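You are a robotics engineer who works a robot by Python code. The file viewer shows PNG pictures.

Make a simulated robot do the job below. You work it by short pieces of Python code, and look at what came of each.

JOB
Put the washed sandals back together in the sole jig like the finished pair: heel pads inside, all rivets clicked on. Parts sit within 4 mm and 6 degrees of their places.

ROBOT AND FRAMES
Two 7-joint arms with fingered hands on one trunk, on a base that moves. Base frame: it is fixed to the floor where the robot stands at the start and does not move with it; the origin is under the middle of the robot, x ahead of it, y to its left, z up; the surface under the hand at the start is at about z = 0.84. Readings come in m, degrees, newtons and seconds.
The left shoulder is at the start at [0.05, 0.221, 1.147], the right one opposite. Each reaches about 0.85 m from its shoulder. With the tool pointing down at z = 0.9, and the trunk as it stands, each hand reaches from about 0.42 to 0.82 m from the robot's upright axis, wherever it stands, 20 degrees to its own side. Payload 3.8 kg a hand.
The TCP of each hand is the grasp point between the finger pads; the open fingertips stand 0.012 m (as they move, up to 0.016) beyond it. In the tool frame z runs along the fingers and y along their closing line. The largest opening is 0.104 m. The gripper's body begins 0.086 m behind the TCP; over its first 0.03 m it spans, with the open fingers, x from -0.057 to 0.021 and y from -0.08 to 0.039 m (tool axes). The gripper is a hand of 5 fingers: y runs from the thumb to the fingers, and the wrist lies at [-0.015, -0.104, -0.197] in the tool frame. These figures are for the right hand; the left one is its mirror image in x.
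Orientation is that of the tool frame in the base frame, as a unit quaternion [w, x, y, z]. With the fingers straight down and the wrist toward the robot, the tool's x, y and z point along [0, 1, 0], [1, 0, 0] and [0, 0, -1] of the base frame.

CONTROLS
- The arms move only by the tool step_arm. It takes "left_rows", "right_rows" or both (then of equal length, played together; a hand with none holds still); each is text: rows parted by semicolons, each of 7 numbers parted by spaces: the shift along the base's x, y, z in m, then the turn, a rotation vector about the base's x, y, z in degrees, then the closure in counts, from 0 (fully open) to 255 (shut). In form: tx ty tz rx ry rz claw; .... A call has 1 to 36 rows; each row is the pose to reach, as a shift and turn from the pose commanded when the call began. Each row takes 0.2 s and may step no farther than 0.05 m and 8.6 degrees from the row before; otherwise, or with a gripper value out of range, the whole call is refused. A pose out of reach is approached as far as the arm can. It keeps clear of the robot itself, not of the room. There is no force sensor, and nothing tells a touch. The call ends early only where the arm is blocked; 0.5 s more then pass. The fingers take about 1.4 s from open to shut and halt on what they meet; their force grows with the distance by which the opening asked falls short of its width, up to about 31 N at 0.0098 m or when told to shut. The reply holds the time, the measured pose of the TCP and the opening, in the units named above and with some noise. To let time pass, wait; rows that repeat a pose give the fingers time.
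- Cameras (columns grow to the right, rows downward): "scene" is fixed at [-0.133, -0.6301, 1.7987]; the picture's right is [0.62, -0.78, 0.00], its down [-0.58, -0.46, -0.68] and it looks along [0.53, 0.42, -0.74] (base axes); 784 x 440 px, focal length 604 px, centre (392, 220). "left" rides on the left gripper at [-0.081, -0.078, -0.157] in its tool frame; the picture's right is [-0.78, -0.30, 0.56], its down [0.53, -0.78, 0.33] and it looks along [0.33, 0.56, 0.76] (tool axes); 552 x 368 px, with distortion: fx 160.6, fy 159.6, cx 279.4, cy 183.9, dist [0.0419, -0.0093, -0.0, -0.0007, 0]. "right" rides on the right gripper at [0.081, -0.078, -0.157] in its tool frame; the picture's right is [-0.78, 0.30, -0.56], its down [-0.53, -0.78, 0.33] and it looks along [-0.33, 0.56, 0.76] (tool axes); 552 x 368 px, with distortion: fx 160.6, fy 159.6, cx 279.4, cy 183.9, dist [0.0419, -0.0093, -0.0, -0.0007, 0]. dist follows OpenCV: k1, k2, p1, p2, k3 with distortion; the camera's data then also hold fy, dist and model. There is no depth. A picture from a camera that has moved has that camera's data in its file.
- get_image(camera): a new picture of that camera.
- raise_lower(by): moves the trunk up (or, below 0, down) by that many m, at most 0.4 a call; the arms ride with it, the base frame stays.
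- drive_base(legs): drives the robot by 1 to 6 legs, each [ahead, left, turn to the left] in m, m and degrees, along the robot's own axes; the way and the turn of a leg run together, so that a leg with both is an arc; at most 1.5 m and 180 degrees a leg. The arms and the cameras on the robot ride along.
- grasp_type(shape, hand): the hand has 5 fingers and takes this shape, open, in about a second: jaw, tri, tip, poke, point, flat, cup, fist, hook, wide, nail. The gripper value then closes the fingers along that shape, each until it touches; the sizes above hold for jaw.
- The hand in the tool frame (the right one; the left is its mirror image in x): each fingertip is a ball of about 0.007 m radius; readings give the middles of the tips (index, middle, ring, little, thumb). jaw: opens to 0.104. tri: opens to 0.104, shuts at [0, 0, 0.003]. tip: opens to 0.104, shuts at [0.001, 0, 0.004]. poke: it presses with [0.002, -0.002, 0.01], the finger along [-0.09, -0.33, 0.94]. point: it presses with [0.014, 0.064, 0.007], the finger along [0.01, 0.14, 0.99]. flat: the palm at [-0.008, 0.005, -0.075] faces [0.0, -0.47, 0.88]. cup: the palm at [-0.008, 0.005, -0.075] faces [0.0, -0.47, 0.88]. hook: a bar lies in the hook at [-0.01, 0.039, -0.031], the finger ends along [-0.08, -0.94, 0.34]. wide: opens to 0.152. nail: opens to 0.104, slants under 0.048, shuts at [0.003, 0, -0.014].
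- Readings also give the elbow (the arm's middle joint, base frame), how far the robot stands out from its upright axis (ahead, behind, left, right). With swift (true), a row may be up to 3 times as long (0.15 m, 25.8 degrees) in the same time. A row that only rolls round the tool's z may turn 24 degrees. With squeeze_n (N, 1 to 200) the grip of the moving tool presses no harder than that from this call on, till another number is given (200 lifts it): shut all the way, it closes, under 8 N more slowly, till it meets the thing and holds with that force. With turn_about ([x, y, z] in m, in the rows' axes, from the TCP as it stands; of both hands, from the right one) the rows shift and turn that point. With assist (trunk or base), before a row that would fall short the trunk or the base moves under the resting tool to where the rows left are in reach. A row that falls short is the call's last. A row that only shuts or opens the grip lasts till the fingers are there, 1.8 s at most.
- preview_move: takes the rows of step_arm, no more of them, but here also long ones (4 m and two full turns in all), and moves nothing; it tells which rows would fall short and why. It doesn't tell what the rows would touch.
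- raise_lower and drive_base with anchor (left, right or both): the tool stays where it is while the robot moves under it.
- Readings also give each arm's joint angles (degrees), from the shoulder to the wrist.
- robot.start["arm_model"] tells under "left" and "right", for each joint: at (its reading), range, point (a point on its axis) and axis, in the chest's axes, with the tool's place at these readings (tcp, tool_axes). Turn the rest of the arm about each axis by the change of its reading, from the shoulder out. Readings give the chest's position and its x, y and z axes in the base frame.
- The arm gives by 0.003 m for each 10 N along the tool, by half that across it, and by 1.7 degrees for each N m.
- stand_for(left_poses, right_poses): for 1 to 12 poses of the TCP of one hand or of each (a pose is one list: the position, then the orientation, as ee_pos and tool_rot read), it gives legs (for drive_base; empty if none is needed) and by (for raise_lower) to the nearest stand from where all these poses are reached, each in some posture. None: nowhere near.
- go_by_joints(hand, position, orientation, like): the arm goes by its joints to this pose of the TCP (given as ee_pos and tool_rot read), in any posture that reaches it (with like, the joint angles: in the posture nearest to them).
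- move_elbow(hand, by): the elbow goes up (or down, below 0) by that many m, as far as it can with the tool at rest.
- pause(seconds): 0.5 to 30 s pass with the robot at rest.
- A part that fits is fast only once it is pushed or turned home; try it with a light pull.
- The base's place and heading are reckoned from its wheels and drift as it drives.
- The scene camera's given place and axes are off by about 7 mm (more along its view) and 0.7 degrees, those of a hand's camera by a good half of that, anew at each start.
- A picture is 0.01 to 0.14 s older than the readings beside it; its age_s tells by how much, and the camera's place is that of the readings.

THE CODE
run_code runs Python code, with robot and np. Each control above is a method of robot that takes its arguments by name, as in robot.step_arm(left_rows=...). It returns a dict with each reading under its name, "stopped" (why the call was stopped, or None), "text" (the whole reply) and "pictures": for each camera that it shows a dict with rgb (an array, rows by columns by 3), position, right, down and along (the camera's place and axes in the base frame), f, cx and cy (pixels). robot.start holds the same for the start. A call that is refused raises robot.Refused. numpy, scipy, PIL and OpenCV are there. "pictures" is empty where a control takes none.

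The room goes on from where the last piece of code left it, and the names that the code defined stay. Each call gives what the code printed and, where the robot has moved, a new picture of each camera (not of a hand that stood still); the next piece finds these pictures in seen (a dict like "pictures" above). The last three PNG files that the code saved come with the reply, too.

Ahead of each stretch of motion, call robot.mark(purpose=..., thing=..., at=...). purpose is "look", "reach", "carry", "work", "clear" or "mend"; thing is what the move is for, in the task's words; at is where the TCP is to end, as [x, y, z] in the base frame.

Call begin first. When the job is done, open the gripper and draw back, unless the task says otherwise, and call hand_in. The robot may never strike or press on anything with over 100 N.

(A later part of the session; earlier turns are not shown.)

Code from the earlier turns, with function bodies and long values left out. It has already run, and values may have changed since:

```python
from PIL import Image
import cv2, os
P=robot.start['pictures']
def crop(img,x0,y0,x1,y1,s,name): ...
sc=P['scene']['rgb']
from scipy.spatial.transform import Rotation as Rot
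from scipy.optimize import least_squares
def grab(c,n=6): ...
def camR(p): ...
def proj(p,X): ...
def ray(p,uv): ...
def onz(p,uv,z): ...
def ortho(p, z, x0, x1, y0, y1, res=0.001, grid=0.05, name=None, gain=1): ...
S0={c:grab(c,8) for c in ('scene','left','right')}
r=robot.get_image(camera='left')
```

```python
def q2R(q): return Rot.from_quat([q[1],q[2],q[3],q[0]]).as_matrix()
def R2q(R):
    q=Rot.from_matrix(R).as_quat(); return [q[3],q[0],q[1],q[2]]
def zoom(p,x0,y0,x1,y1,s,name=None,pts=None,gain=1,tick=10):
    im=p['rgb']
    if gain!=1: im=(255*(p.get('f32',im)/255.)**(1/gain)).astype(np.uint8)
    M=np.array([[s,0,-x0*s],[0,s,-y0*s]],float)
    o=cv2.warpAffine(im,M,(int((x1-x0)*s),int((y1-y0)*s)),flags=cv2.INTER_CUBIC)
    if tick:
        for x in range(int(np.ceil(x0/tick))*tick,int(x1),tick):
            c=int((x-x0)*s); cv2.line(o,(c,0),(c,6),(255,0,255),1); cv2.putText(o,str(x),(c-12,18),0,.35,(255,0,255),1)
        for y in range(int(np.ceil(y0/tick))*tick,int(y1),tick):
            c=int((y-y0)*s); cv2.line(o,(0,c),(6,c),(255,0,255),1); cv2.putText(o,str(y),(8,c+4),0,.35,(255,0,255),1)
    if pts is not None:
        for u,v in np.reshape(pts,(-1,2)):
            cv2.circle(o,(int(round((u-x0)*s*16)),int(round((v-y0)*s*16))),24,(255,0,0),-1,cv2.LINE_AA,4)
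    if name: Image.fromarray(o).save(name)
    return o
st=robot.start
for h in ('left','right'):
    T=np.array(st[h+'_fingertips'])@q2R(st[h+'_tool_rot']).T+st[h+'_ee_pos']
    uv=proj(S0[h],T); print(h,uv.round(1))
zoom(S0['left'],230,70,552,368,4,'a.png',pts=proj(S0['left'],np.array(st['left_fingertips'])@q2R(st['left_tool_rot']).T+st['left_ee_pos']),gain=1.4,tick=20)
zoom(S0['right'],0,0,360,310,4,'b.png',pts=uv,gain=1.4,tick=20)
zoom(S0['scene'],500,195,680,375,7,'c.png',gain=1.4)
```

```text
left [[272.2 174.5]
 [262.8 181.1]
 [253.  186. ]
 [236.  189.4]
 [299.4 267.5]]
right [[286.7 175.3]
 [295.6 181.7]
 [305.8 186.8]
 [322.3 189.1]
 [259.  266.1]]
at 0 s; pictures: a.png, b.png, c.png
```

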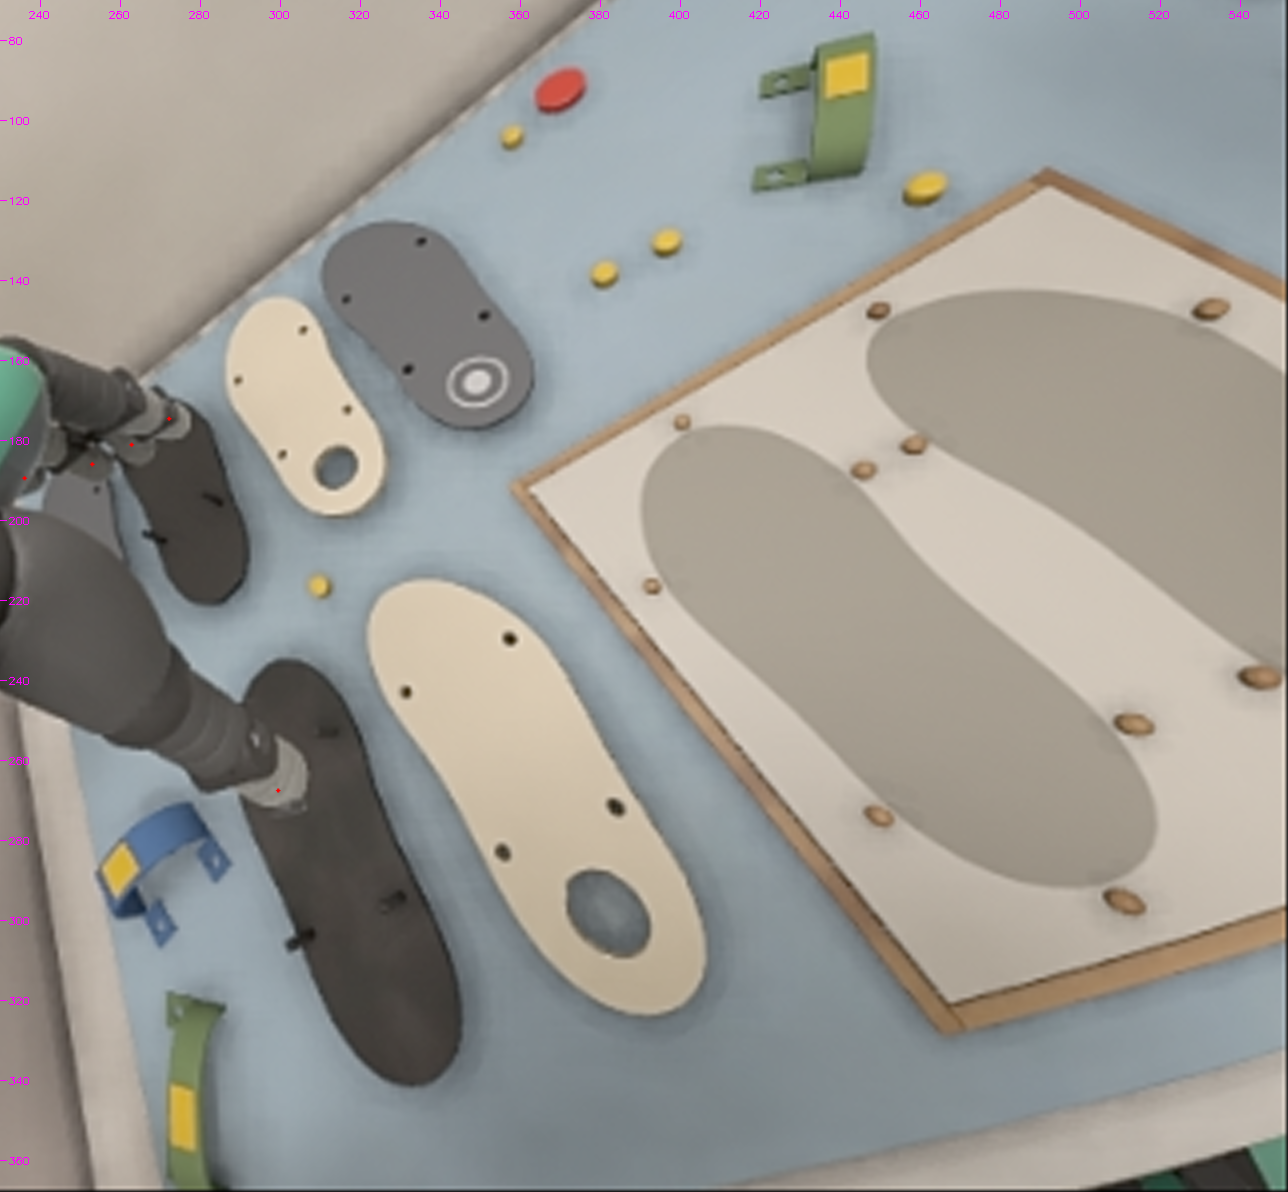

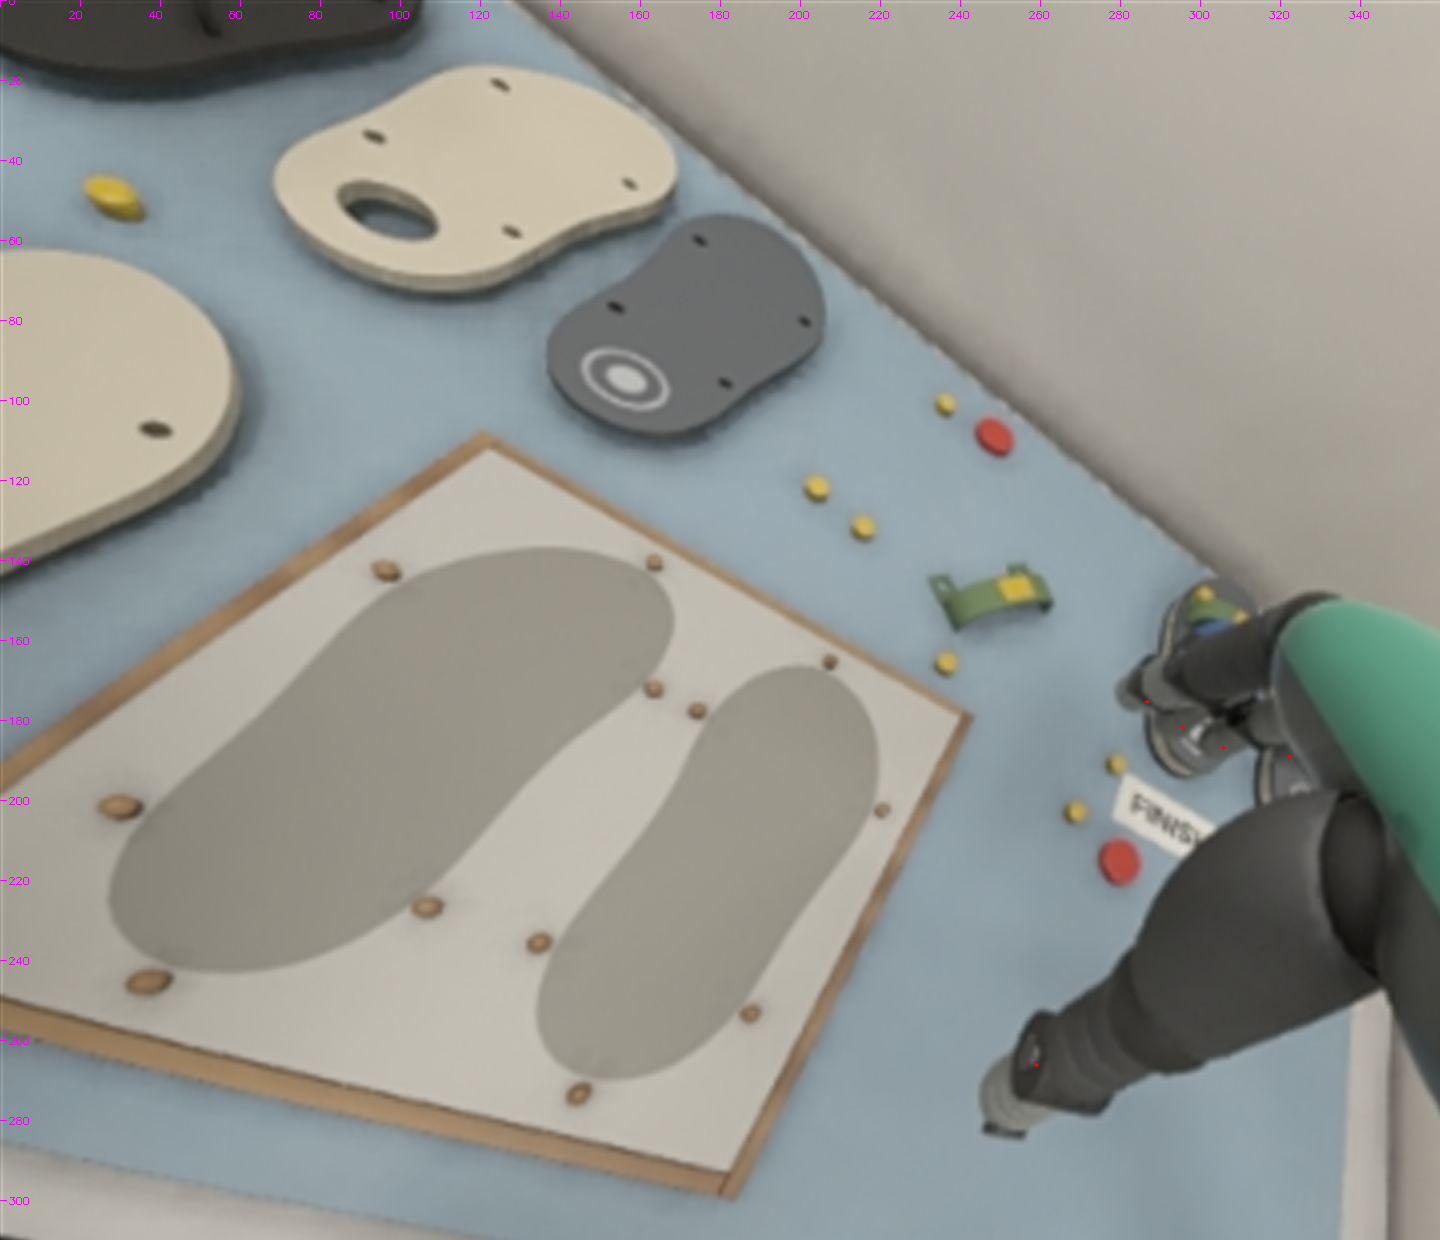

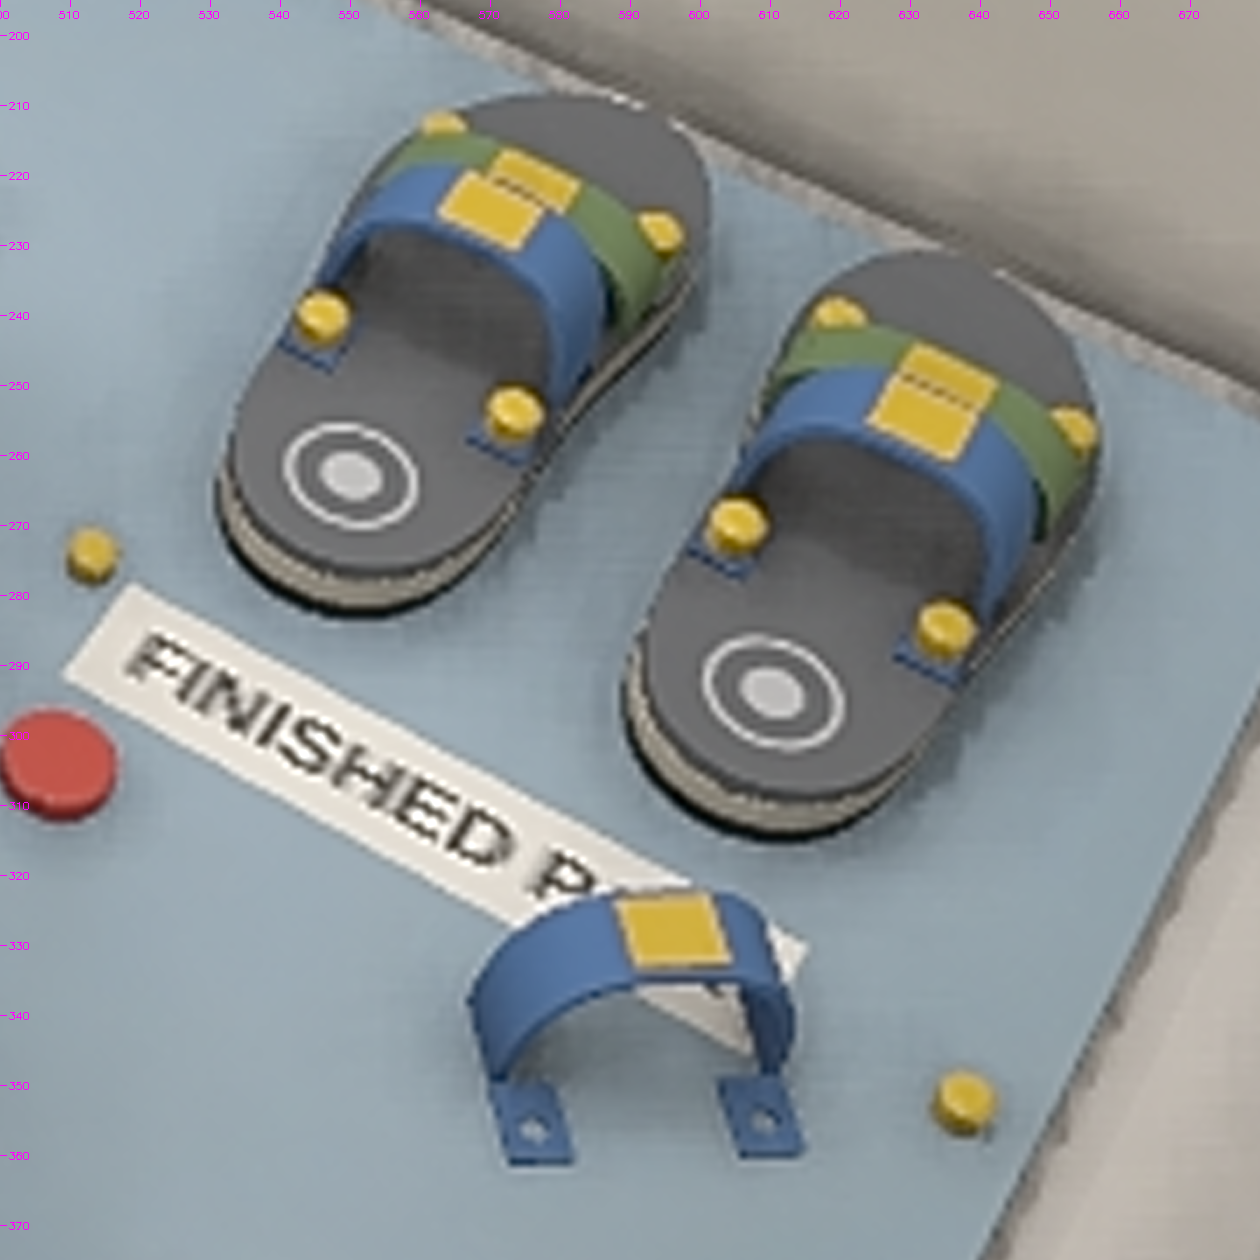

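```python
def chan(p,kind):
    f=p.get('f32',p['rgb'].astype(np.float32)); R,G,B=f[...,0],f[...,1],f[...,2]
    if kind=='dark': return -(R+G+B)/3
    if kind=='light': return (R+G+B)/3
    if kind=='peg': return (R-B)/(R+G+B+30)*255
    if kind=='yel': return ((R+G)/2-B)/(R+G+B+30)*255
    if kind=='red': return (R-(G+B)/2)/(R+G+B+30)*255
def blob(p,X,rad,kind,uv0=None,lo=.3,hi=.7,search=None):
    # centroid of a blob about 3D point X (radius rad m); window is the picture of a level disc
    ch=chan(p,kind); X=np.array(X,float)
    uv=proj(p,X) if uv0 is None else np.array(uv0,float)
    J=np.stack([(proj(p,X+[1e-3,0,0])-proj(p,X))*1e3,(proj(p,X+[0,1e-3,0])-proj(p,X))*1e3],1)
    C=J@J.T*rad**2+np.eye(2)*1.2**2; Ci=np.linalg.inv(C)
    w=int(np.sqrt(C.diagonal().max())*2.2+2)
    H,W=ch.shape
    if not(w<uv[0]<W-w-1 and w<uv[1]<H-w-1): return None
    if search:
        s=np.sqrt(np.sqrt(np.linalg.det(C)))*.5
        d=cv2.GaussianBlur(ch,(0,0),s)-cv2.GaussianBlur(ch,(0,0),s*2.2)
        x0,y0=int(uv[0]),int(uv[1]); a=d[max(0,y0-search):y0+search+2,max(0,x0-search):x0+search+2]
        iy,ix=np.unravel_index(a.argmax(),a.shape); uv=np.array([max(0,x0-search)+ix,max(0,y0-search)+iy],float)
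    for it in range(5):
        if not(w<uv[0]<W-w-1 and w<uv[1]<H-w-1): return None
        g=np.arange(-w,w+.01,.25); U,V=np.meshgrid(g+uv[0],g+uv[1]); a=cv2.remap(ch,U.astype('f4'),V.astype('f4'),cv2.INTER_CUBIC)
        D=np.stack([U-uv[0],V-uv[1]],-1); m=np.sqrt(np.einsum('...i,ij,...j',D,Ci,D))
        bg=np.median(a[(m>1.45)&(m<1.9)]); pk=np.percentile(a[m<.9],85)
        wt=np.clip(((a-bg)/(pk-bg+1e-6)-lo)/(hi-lo),0,1)*(m<1.45)
        if wt.sum()==0: return None
        uv=np.array([(wt*U).sum(),(wt*V).sum()])/wt.sum()
    return uv
# features: name -> (kind, radius, z guess, {view: xy in that view's 0.84 map as pixel (col,row)})
def mp(c,r): return np.array([0.9-r*.001,0.6-c*.001,0.84])
F0={
'ML_FL':('dark',.004,dict(scene=(431,146),left=(458,150),right=(418,139))),
'ML_FR':('dark',.004,dict(scene=(501,144),left=(529,147),right=(493,136))),
'ML_RL':('dark',.004,dict(left=(465,241),right=(426,235))),
'ML_RR':('dark',.004,dict(left=(528,239),right=(492,232))),
'IR_FL':('dark',.004,dict(scene=(547,144),left=(572,147),right=(539,136))),
'IR_FR':('dark',.004,dict(scene=(617,142),left=(643,145),right=(613,133))),
'IR_RL':('dark',.004,dict(left=(581,238),right=(549,232))),
'IR_RR':('dark',.004,dict(left=(643,236),right=(614,229))),
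'IR_C':('light',.008,dict(left=(613,278),right=(583,273))),
'MR_FL':('dark',.004,dict(scene=(443,425),left=(470,439))),
'MR_FR':('dark',.004,dict(scene=(513,423),left=(542,436),right=(507,438))),
'MR_RL':('dark',.004,dict(scene=(453,514),left=(479,530))),
'MR_RR':('dark',.004,dict(scene=(514,512),left=(542,527))),
'IL_FR':('dark',.004,dict(scene=(259,152),left=(282,158))),
'IL_FL':('dark',.004,dict(scene=(189,155))),
'IL_RR':('dark',.004,dict(scene=(258,241))),
'IL_C':('light',.008,dict(scene=(229,282))),
'pL_T':('peg',.005,dict(scene=(662,364),left=(686,370),right=(664,370))),
'pL_FL':('peg',.005,dict(scene=(598,434),left=(620,441),right=(596,445))),
'pL_FR':('peg',.005,dict(scene=(702,425),left=(727,432),right=(707,435))),
'pL_RL':('peg',.005,dict(scene=(610,549),left=(634,559),right=(610,568))),
'pL_RR':('peg',.005,dict(scene=(699,545),left=(723,555),right=(704,564))),
'pL_H':('peg',.005,dict(scene=(655,591),left=(679,603),right=(658,614))),
'pR_T':('peg',.005,dict(left=(785,366),right=(767,366))),
'pR_FL':('peg',.005,dict(scene=(724,424),left=(749,431),right=(730,435))),
'pR_FR':('peg',.005,dict(left=(856,432),right=(841,435))),
'pR_RL':('peg',.005,dict(scene=(738,544),right=(745,562))),
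'pR_RR':('peg',.005,dict(scene=(826,541),right=(839,558))),
'pR_H':('peg',.005,dict(scene=(784,587),right=(795,608))),
'r1':('yel',.009,dict(scene=(429,347),left=(448,352),right=(418,354))),
'r2':('yel',.009,dict(scene=(716,113),left=(737,113),right=(718,103))),
'r3':('yel',.009,dict(left=(713,260),right=(695,257))),
'r4':('yel',.009,dict(left=(749,264),right=(732,261))),
'r5':('yel',.009,dict(scene=(819,317),left=(841,320),right=(828,318))),
'r6':('yel',.009,dict(scene=(964,311),right=(980,310))),
'r7':('yel',.009,dict(scene=(947,363),right=(962,366))),
'r8':('yel',.009,dict(scene=(1229,324))),
'pad1':('red',.017,dict(scene=(758,105),left=(779,104),right=(762,95))),
'pad2':('red',.017,dict(scene=(993,378),right=(1011,382))),
}
VIEWS={'s0':S0['scene'],'l0':S0['left'],'r0':S0['right']}
vn=dict(scene='s0',left='l0',right='r0')
OBS=[]; PTS={}; KIND={}
for n,(k,rad,d) in F0.items():
    KIND[n]=(k,rad)
    for c,cr in d.items():
        uv=blob(S0[c],mp(*cr),rad,k)
        if uv is None: print('miss',n,c); continue
        e=np.linalg.norm(uv-proj(S0[c],mp(*cr)))
        if e>1: print(n,c,e)
        OBS.append((vn[c],n,uv,1.)); PTS[n]=mp(*cr)
def corr(p,c):
    # c: 3 shift (camera axes), 3 rotation (camera axes)
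    R=camR(p); q=dict(p); q['position']=p['position']+R.T@c[:3]
    R2=Rot.from_rotvec(c[3:6]).as_matrix().T@R
    q['right'],q['down'],q['along']=R2
    return q
CAL={c:np.zeros(6) for c in S0}
def cal(p): return corr(p,CAL[p['name']])
def bundle(fixed=None,extra=None,verbose=True,sp=0.0003,sr=0.0008):
    cnt={}
    for v,n,uv,w in OBS: cnt[n]=cnt.get(n,0)+1
    names=[n for n in PTS if cnt.get(n,0)>=2]; ni={n:i for i,n in enumerate(names)}
    cams=['scene','left','right']; vs=[v for v in VIEWS if VIEWS[v]['name']!='scene' and any(o[0]==v for o in OBS)]
    G={v:[o for o in OBS if o[0]==v and o[1] in ni] for v in VIEWS}
    G={v:(np.array([ni[o[1]] for o in g]),np.array([o[2] for o in g]),np.array([o[3] for o in g])) for v,g in G.items() if g}
    x0=np.concatenate([CAL[c] for c in cams]+[np.zeros(6*len(vs))]+[PTS[n] for n in names]); o=18+6*len(vs)
    def res(x,det=False):
        X=x[o:].reshape(-1,3); r=[]; D={}
        for v,(ii,uv,w) in G.items():
            p=VIEWS[v]; k=cams.index(p['name']); c=x[6*k:6*k+6].copy()
            if v in vs: j=18+6*vs.index(v); c+=x[j:j+6]
            e=(proj(corr(p,c),X[ii])-uv); D[v]=(ii,e); r.append((e*w[:,None]/0.25).ravel())
        if det: return D
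        r.append(x[0:3]/.007); r.append(x[3:6]/.012)
        for k in (1,2): r.append(x[6*k:6*k+3]/.004); r.append(x[6*k+3:6*k+6]/.008)
        r.append((x[18:o].reshape(-1,6)/np.array([sp]*3+[sr]*3)).ravel())
        if extra: r.append(extra({n:X[ni[n]] for n in names}))
        return np.concatenate(r)
    s=least_squares(res,x0,loss='soft_l1',f_scale=2.,x_scale=1e-3)
    x=s.x; C=np.linalg.inv(s.jac.T@s.jac); sd=np.sqrt(C.diagonal())
    for k,c in enumerate(cams):
        CAL[c]=x[6*k:6*k+6].copy()
        if verbose: print(c,(CAL[c][:3]*1e3).round(1),np.degrees(CAL[c][3:]).round(2),'sd',(sd[6*k:6*k+3]*1e3).round(1),np.degrees(sd[6*k+3:6*k+6]).round(2))
    for n in names: PTS[n]=x[o:].reshape(-1,3)[ni[n]].copy()
    for v,(ii,e) in res(x,True).items():
        if verbose: print(v,len(ii),'rms',np.sqrt((e**2).mean()).round(2),[(names[i],a.round(1).tolist()) for i,a in zip(ii,e) if np.linalg.norm(a)>.9], (x[18+6*vs.index(v):24+6*vs.index(v)]*1e3).round(1) if v in vs else '')
    return {n:sd[o:].reshape(-1,3)[ni[n]] for n in names}
def level(X):
    r=[]
    for pre in (('ML_','MR_'),('IR_','IL_'),('pL','pR'),('r',),('pad',)):
        z=np.array([X[n][2] for n in X if n.startswith(pre)])
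        if len(z)>1: r+=list((z-z.mean())/.0004)
    return np.array(r)
SD=bundle(extra=level)
for n in SD: print(n,PTS[n].round(4),(SD[n]*1e3).round(1))
```

```text
IR_FL scene 1.2705325156789717
IR_FR scene 1.4782197209037882
scene [-5.6 -4.9 -0.6] [-0.26  0.42 -0.38] sd [4.7 3.9 6.6] [0.14 0.21 0.22]
left [-1.   2.1 -6.2] [-0.04 -0.16 -0.12] sd [3.1 3.1 4.5] [0.21 0.21 0.24]
right [ 0.3 -0.5 12.6] [-0.05  0.15  0.07] sd [2.9 2.8 4.5] [0.19 0.18 0.23]
s0 26 rms 0.05 [] 
l0 29 rms 0.04 [] [-0.  0. -0. -0. -0. -0.]
r0 31 rms 0.04 [] [ 0. -0.  0. -0.  0.  0.]
ML_FL [0.7216 0.135  0.8745] [6.1 4.5 6.2]
ML_FR [0.7243 0.0686 0.8745] [6.  4.1 6.2]
ML_RL [0.6365 0.128  0.8745] [5.4 4.3 6.2]
ML_RR [0.6389 0.0695 0.8744] [5.4 4.  6.2]
IR_FL [0.7261 0.0287 0.8727] [6.  4.  6.3]
IR_FR [ 0.7287 -0.0378  0.8726] [6.  3.8 6.3]
IR_RL [0.6407 0.02   0.8726] [5.3 3.7 6.3]
IR_RR [ 0.6433 -0.0386  0.8726] [5.3 3.5 6.3]
IR_C [ 0.6035 -0.0105  0.8726] [5.  3.6 6.3]
MR_FL [0.4522 0.1226 0.8745] [4.3 4.  6.2]
MR_FR [0.4551 0.0561 0.8744] [4.2 3.6 6.2]
MR_RL [0.3672 0.1139 0.8745] [3.9 3.9 6.2]
MR_RR [0.3697 0.0554 0.8744] [3.8 3.5 6.2]
IL_FR [0.7157 0.301  0.8726] [6.3 5.6 6.3]
pL_T [ 0.5202 -0.08    0.8649] [4.5 3.2 6.3]
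pL_FL [ 0.4515 -0.0178  0.8649] [4.1 3.3 6.3]
pL_FR [ 0.4606 -0.1195  0.865 ] [4.1 3.1 6.2]
pL_RL [ 0.3392 -0.0309  0.8649] [3.7 3.2 6.2]
pL_RR [ 0.3435 -0.1163  0.8651] [3.6 3.  6.2]
pL_H [ 0.2977 -0.0745  0.865 ] [3.5 3.1 6.2]
pR_T [ 0.5243 -0.1744  0.8649] [4.5 3.2 6.3]
pR_FL [ 0.4613 -0.1402  0.865 ] [4.1 3.1 6.2]
pR_FR [ 0.4612 -0.2425  0.865 ] [4.1 3.2 6.3]
pR_RL [ 0.3453 -0.1538  0.865 ] [3.6 3.  6.3]
pR_RR [ 0.3484 -0.2393  0.865 ] [3.6 3.1 6.2]
pR_H [ 0.3031 -0.1996  0.8651] [3.5 3.  6.2]
r1 [0.538  0.1484 0.8602] [4.8 4.4 6.3]
r2 [ 0.7693 -0.1297  0.8602] [6.2 3.7 6.3]
r3 [ 0.6281 -0.1072  0.8602] [5.2 3.4 6.3]
r4 [ 0.6236 -0.1415  0.8602] [5.1 3.4 6.3]
r5 [ 0.5706 -0.2306  0.8602] [4.8 3.3 6.3]
r6 [ 0.5781 -0.3718  0.8602] [4.9 3.8 6.3]
r7 [ 0.5266 -0.3553  0.8602] [4.6 3.6 6.3]
pad1 [ 0.7777 -0.1706  0.86  ] [6.3 3.8 6.4]
pad2 [ 0.512  -0.4002  0.8598] [4.5 3.8 6.4]
at 0 s; pictures: none, as the robot has not moved
```

```python
def tri(obs):
    A=np.zeros((3,3)); b=np.zeros(3)
    for p,uv in obs:
        d=ray(p,np.array(uv,float)); M=np.eye(3)-np.outer(d,d); A+=M; b+=M@p['position']
    X=np.linalg.solve(A,b)
    s=least_squares(lambda X:np.concatenate([proj(p,X)-uv for p,uv in obs]),X)
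    return s.x,np.abs(s.fun).max()
s0,l0,r0=[cal(VIEWS[k]) for k in('s0','l0','r0')]
print('paper corner FL',tri([(l0,(230+527/4,70+486/4)),(r0,(488/4,447/4)),(s0,(260+555/6-.5,180+128/6-.5))]))
print('paper corner FR',tri([(l0,(230+1050/4,70+186/4)),(r0,(962/4,718/4)),(s0,(260+1162/6-.5,180+461/6-.5))]))
print('label corner',tri([(r0,(1113/4,817/4)),(s0,(500+64/7,195+673/7))]),tri([(r0,(1124/4,772/4)),(s0,(500+132/7,195+585/7))]))
print('blue L foot',tri([(l0,(230+215/4,70+861/4)),(s0,(170+255/5-.4,70+519/5-.4))]))
print('blue L buckle',tri([(l0,(230+118/4,70+868/4)),(s0,(170+201/5-.4,70+385/5-.4))]))
print('green R buckle',tri([(l0,(230+846/4,70+76/4)),(r0,(1016/4,588/4)),(s0,(430+228/5-.4,150+338/5-.4))]))
print('green R foot',tri([(l0,(230+776/4,70+176/4)),(r0,(942/4,584/4)),(s0,(430+123/5-.4,150+356/5-.4))]))
a=np.hstack([ortho(p,0.866,0.27,0.55,0.03,0.30,res=.0005,gain=1.8,grid=.02) for p in (s0,l0)]); Image.fromarray(a).save('a.png')
a=np.hstack([ortho(p,0.861,0.26,0.56,-0.28,0.02,res=.0005,grid=.02) for p in (l0,r0)]); Image.fromarray(a).save('b.png')
zoom(s0,190,90,360,230,8,'c.png',gain=2)
```

```text
paper corner FL (array([0.52960531, 0.00218257, 0.86222178]), np.float64(0.2629536453332548))
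paper corner FR (array([ 0.54014235, -0.25565122,  0.86199486]), np.float64(0.35236703563801086))
label corner (array([ 0.54144567, -0.38537018,  0.85630085]), np.float64(0.07231793673852849)) (array([ 0.58225315, -0.38355146,  0.85215511]), np.float64(0.11564682705625273))
blue L foot (array([0.41145628, 0.29314964, 0.85713428]), np.float64(0.00746451448139851))
blue L buckle (array([0.42512609, 0.3306301 , 0.9073636 ]), np.float64(0.15287352680860522))
green R buckle (array([ 0.63755698, -0.24122233,  0.88539702]), np.float64(0.13381627358621984))
green R foot (array([ 0.62374269, -0.20091172,  0.85856528]), np.float64(0.27024399641413765))
at 0 s; pictures: a.png, b.png, c.png
```

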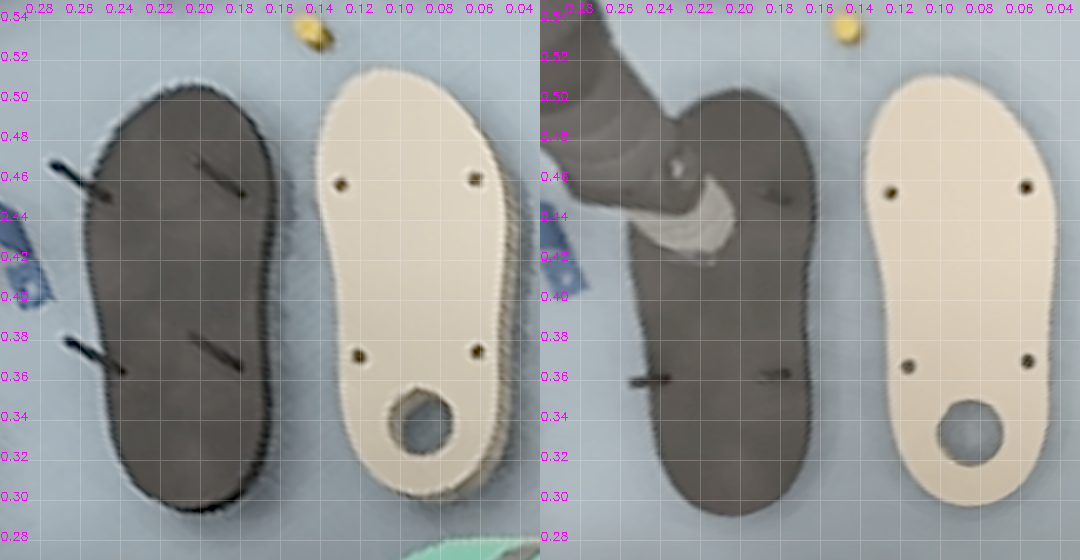

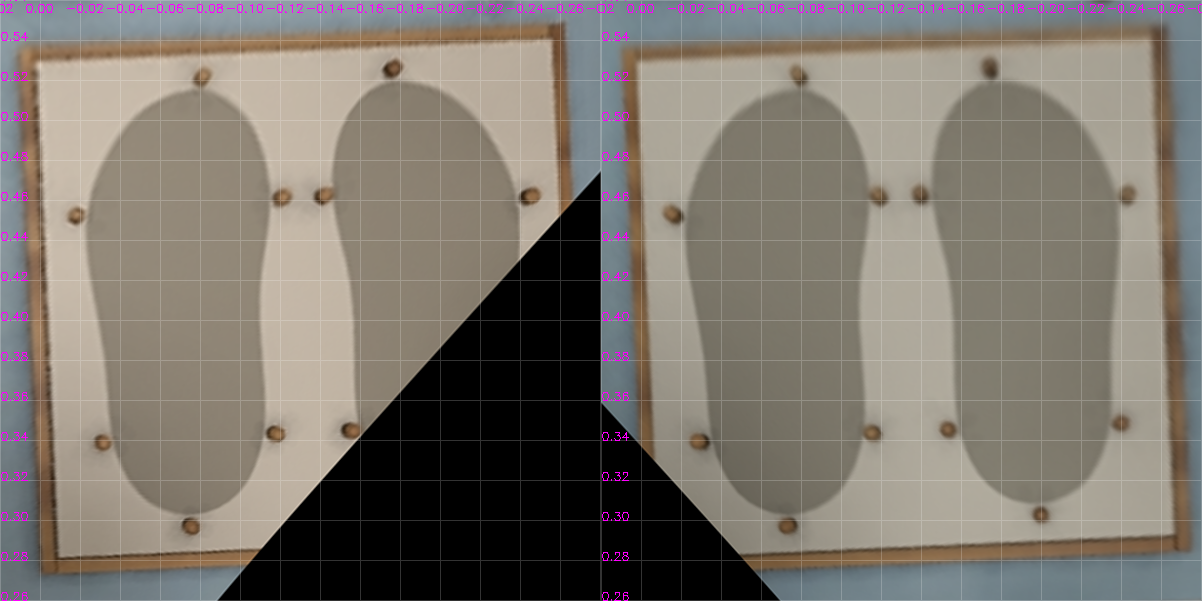

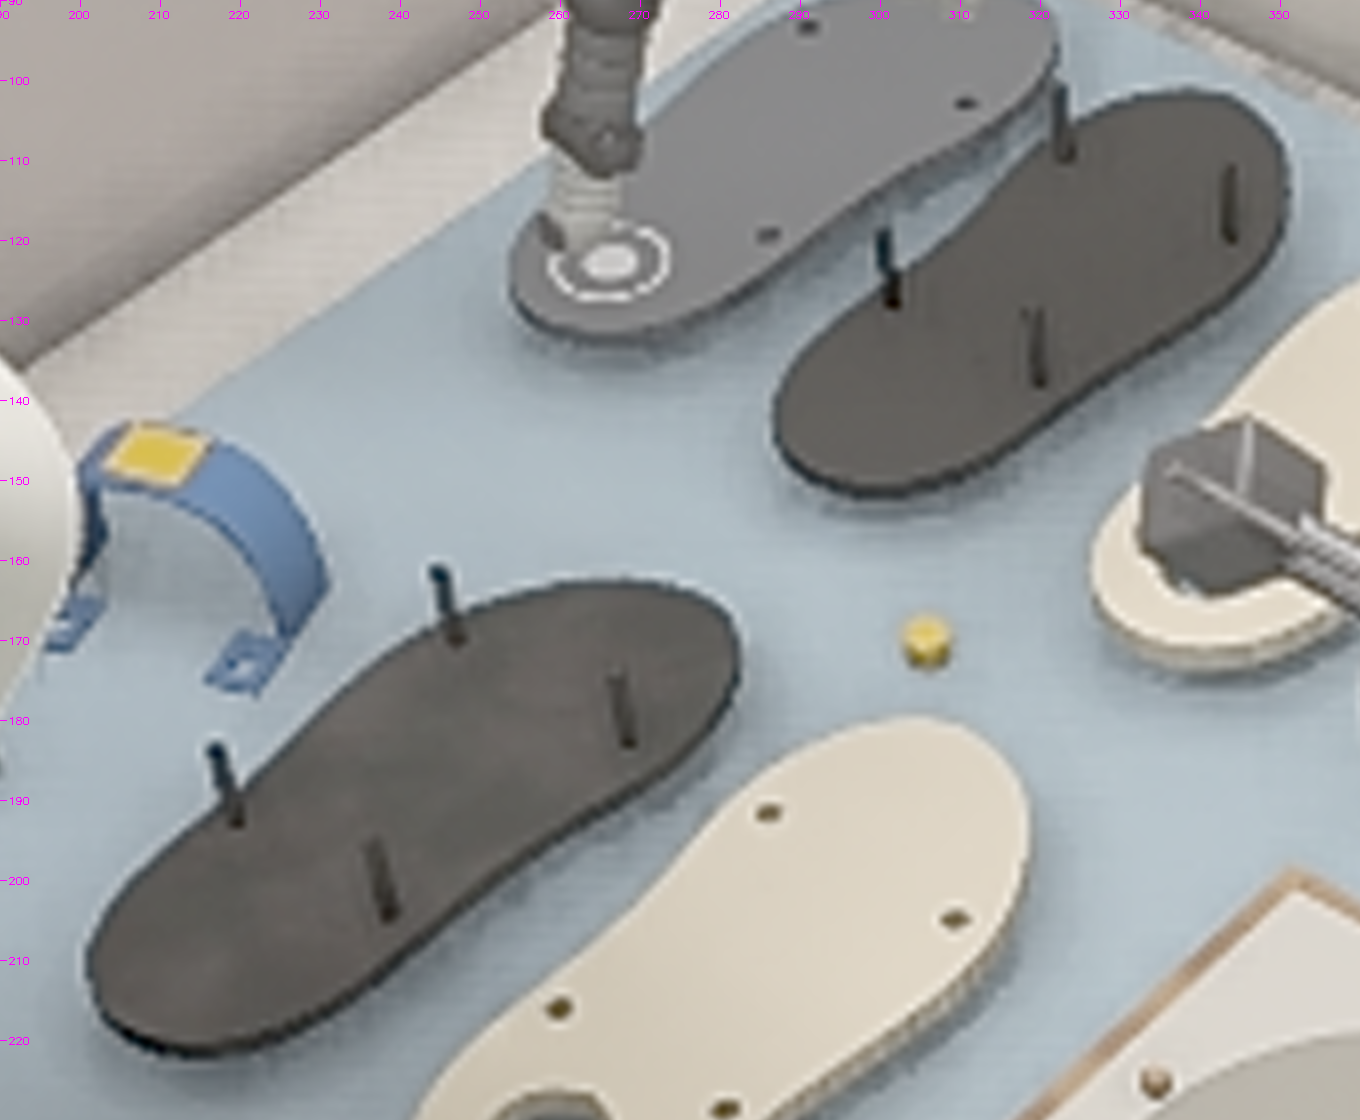

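```python
R0=np.array([[0,1,0],[1,0,0],[0,0,-1.]])
def Rz(a): return Rot.from_euler('z',a,degrees=True).as_matrix()
def Rt(yaw,lean=0,nod=0):
    # yaw: heading of tool y about base z; lean: about tool y ; nod: about tool x
    return Rz(yaw)@R0@Rot.from_euler('x',nod,degrees=True).as_matrix()@Rot.from_euler('y',lean,degrees=True).as_matrix()
CMD={h:[np.array(st[h+'_ee_pos']),R0.copy(),0] for h in('left','right')}
LAST=dict(st)
def rowstr(h,poses):
    p0,R_,_=CMD[h]
    return '; '.join(' '.join(f'{v:.5f}' for v in list(np.array(p)-p0)+list(Rot.from_matrix(R@R_.T).as_rotvec(degrees=True)))+f' {int(round(g))}' for p,R,g in poses)
def prev(h,poses):
    r=robot.preview_move(**{h+'_rows':rowstr(h,[(p[0],p[1],0) for p in poses])}); return r['text']
for n,p in dict(OL=(.40,.207,.875),OR=(.68,.23,.875),ML=(.68,.10,.875),MR=(.40,.085,.875),IL=(.68,.335,.875),IR=(.68,-.005,.875),JL=(.405,-.072,.87),JR=(.41,-.195,.87)).items():
    print(n,prev('left',[(np.array(p)+[0,0,.08],Rt(-88)),(p,Rt(-88))]))
ps=[(.40,.207,.875),(.68,.23,.875),(.68,.10,.875),(.40,.085,.875),(.68,.335,.875),(.68,-.005,.875),(.405,-.072,.87),(.41,-.195,.87)]
print(robot.stand_for(left_poses=[list(p)+R2q(Rt(-88)) for p in ps])['text'])
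```

```text
OL every row is in reach
left fingertips at the last pose, as now bent (base frame): [[0.396, 0.148, 0.872], [0.413, 0.148, 0.871], [0.43, 0.148, 0.875], [0.445, 0.151, 0.894], [0.398, 0.266, 0.873]]
OR left hand would fall short: row 1, 2 (row 1: the arm is stretched; short by 0.021 m and 6.0 degrees; the last pose is in reach with the trunk moved by -0.1 m; with assist the robot looks for a place from which the rows are in reach)
left fingertips at the last pose, as now bent (base frame): [[0.676, 0.171, 0.872], [0.693, 0.171, 0.871], [0.71, 0.171, 0.875], [0.725, 0.174, 0.894], [0.678, 0.289, 0.873]]
ML left hand would fall short: row 1, 2 (row 1: the arm is stretched; short by 0.013 m and 4.0 degrees; the last pose is in reach with the trunk moved by -0.05 m; with assist the robot looks for a place from which the rows are in reach)
left fingertips at the last pose, as now bent (base frame): [[0.676, 0.041, 0.872], [0.693, 0.041, 0.871], [0.71, 0.041, 0.875], [0.725, 0.044, 0.894], [0.678, 0.159, 0.873]]
MR every row is in reach
left fingertips at the last pose, as now bent (base frame): [[0.396, 0.026, 0.872], [0.413, 0.026, 0.871], [0.43, 0.026, 0.875], [0.445, 0.029, 0.894], [0.398, 0.144, 0.873]]
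IL left hand would fall short: row 1, 2 (row 1: the arm is stretched; short by 0.045 m and 11.0 degrees; the last pose is in reach with the trunk moved by -0.2 m; with assist the robot looks for a place from which the rows are in reach)
left fingertips at the last pose, as now bent (base frame): [[0.676, 0.276, 0.872], [0.693, 0.276, 0.871], [0.71, 0.276, 0.875], [0.725, 0.279, 0.894], [0.678, 0.394, 0.873]]
IR left hand would fall short: row 1, 2 (row 1: the arm is stretched; short by 0.021 m and 6.0 degrees; the last pose is in reach with the trunk moved by -0.1 m; with assist the robot looks for a place from which the rows are in reach)
left fingertips at the last pose, as now bent (base frame): [[0.676, -0.064, 0.872], [0.693, -0.064, 0.871], [0.71, -0.064, 0.875], [0.725, -0.061, 0.894], [0.678, 0.054, 0.873]]
JL every row is in reach
left fingertips at the last pose, as now bent (base frame): [[0.401, -0.131, 0.867], [0.418, -0.131, 0.866], [0.435, -0.131, 0.87], [0.45, -0.128, 0.889], [0.403, -0.013, 0.868]]
JR every row is in reach
left fingertips at the last pose, as now bent (base frame): [[0.406, -0.254, 0.867], [0.423, -0.254, 0.866], [0.44, -0.254, 0.87], [0.455, -0.251, 0.889], [0.408, -0.136, 0.868]]
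legs: [[-0.075, 0.15, 0.0], [0.0, 0.0, -60.0]]
by: -0.1
at 0 s; pictures: scene
```

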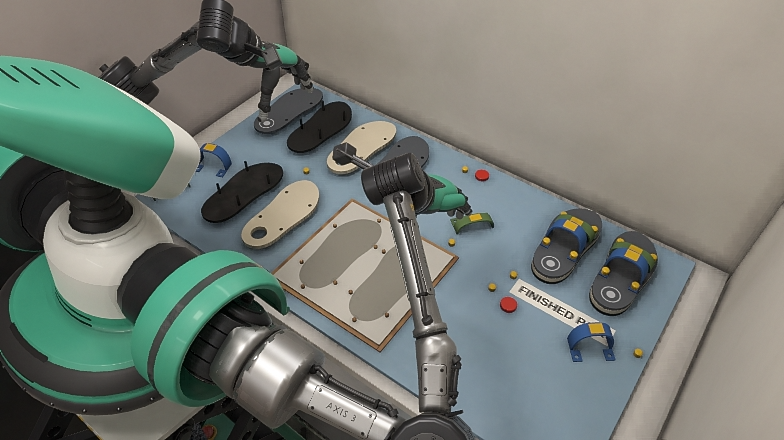

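```python
zoom(s0,0,0,392,260,3.5,'a.png',gain=1.5,tick=20)
zoom(l0,0,0,552,368,2.5,'b.png',gain=1.8,tick=20)
zoom(r0,0,0,552,368,2.5,'c.png',gain=1.8,tick=20)
```

```text
at 0 s; pictures: a.png, b.png, c.png
```

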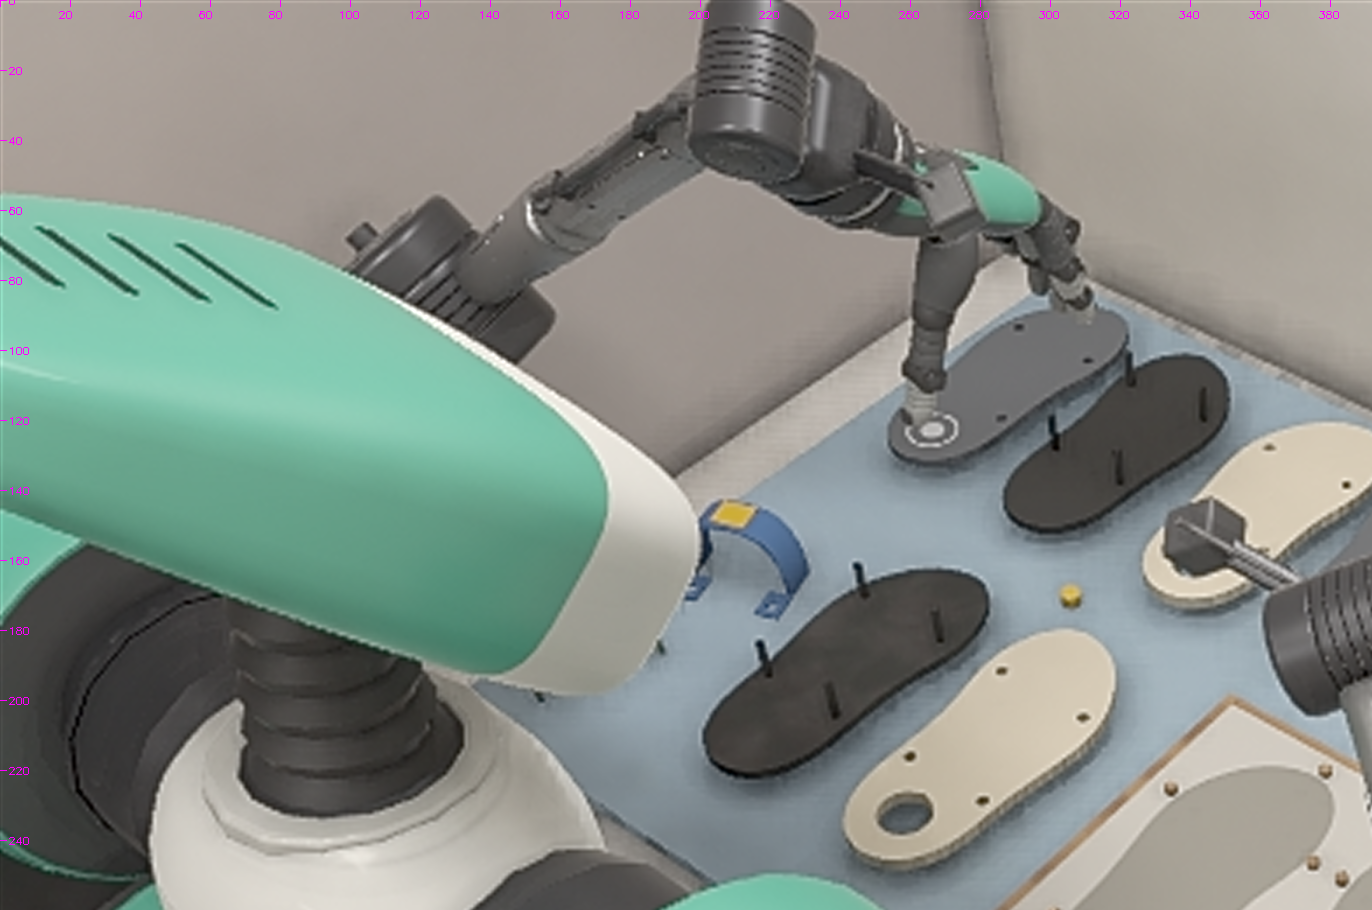

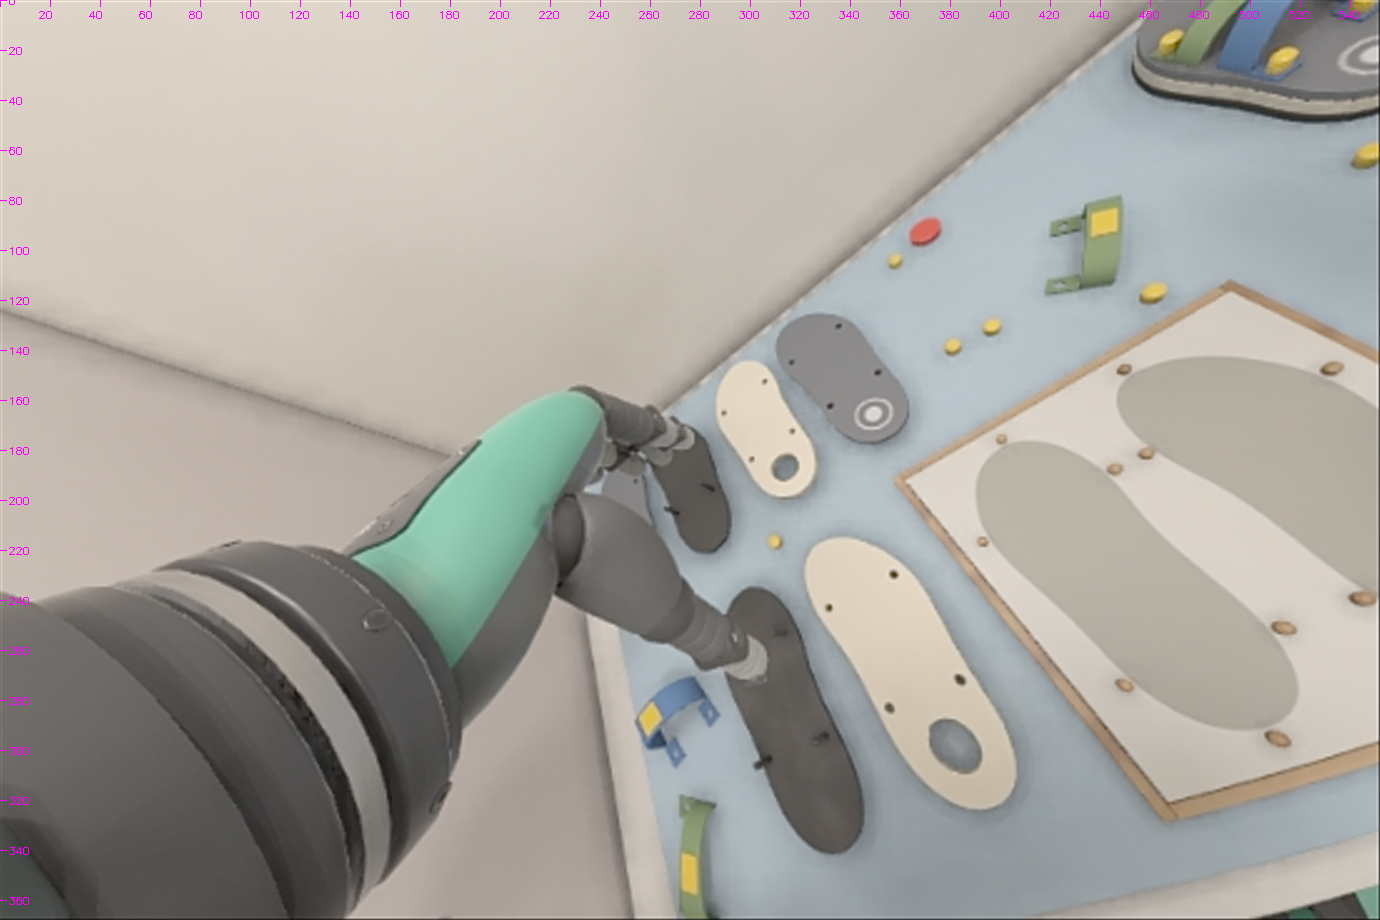

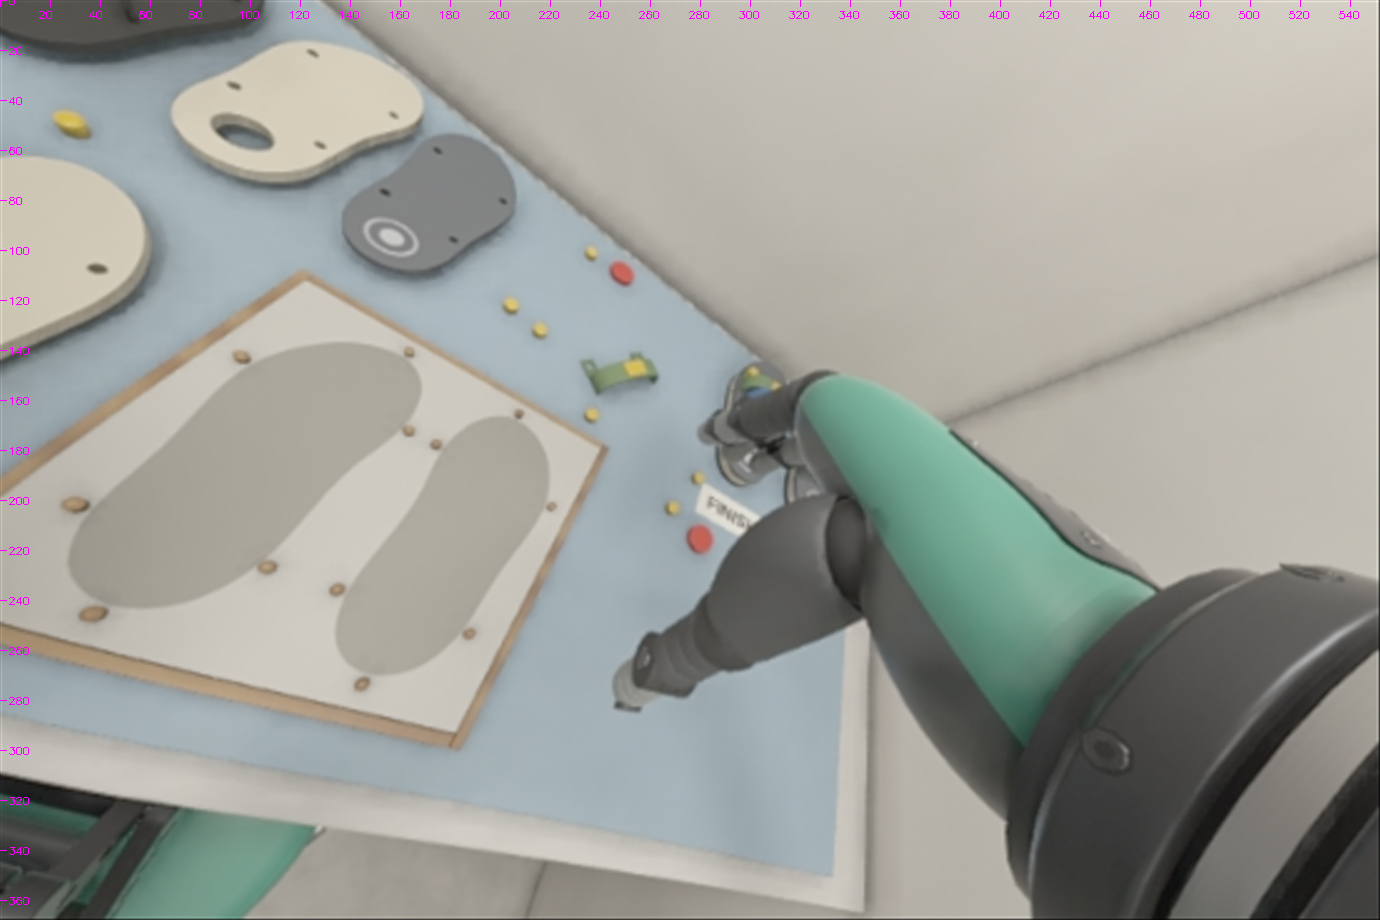

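```python
def vline(obs):
    A=[];b=[]
    for p,uv in obs:
        d=ray(p,np.array(uv,float))[:2]; d/=np.linalg.norm(d); n=np.array([-d[1],d[0]]); A.append(n); b.append(n@p['position'][:2]); print(np.degrees(np.arctan2(d[1],d[0])).round(2),end=' ')
    return np.linalg.lstsq(np.array(A),np.array(b),rcond=None)[0]
print(vline([(s0,(281,2)),(s0,(286,45)),(l0,(2,124)),(l0,(178,181.5))]))
print('table back-left corner',onz(s0,(291,71),.854), 'left edge',onz(s0,(194,135),.854),onz(s0,(258,93),.854),onz(l0,(253,366),.854),onz(l0,(235,248),.854))
print('right corner',onz(s0,(730,272),.854),'front right',onz(r0,(346,364),.854),'front',onz(r0,(10,310),.854))
print(vline([(s0,(730,272)),(r0,(380,169)),(r0,(550,102))]))
zoom(s0,560,100,784,440,3.5,'a.png',gain=1.2,tick=20)
```

```text
49.24 49.32 47.16 47.23 [0.80864735 0.47158216]
table back-left corner [0.80228259 0.45960294 0.854     ] left edge [0.46234   0.4496928 0.854    ] [0.67671206 0.45523339 0.854     ] [0.28169768 0.4428128  0.854     ] [0.57291435 0.45174777 0.854     ]
right corner [ 0.85833268 -0.70197215  0.854     ] front right [ 0.25902013 -0.71385208  0.854     ] front [ 0.23090639 -0.1009647   0.854     ]
-4.51 -43.45 -43.22 [ 0.86224585 -0.70227117]
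at 0 s; pictures: a.png
```

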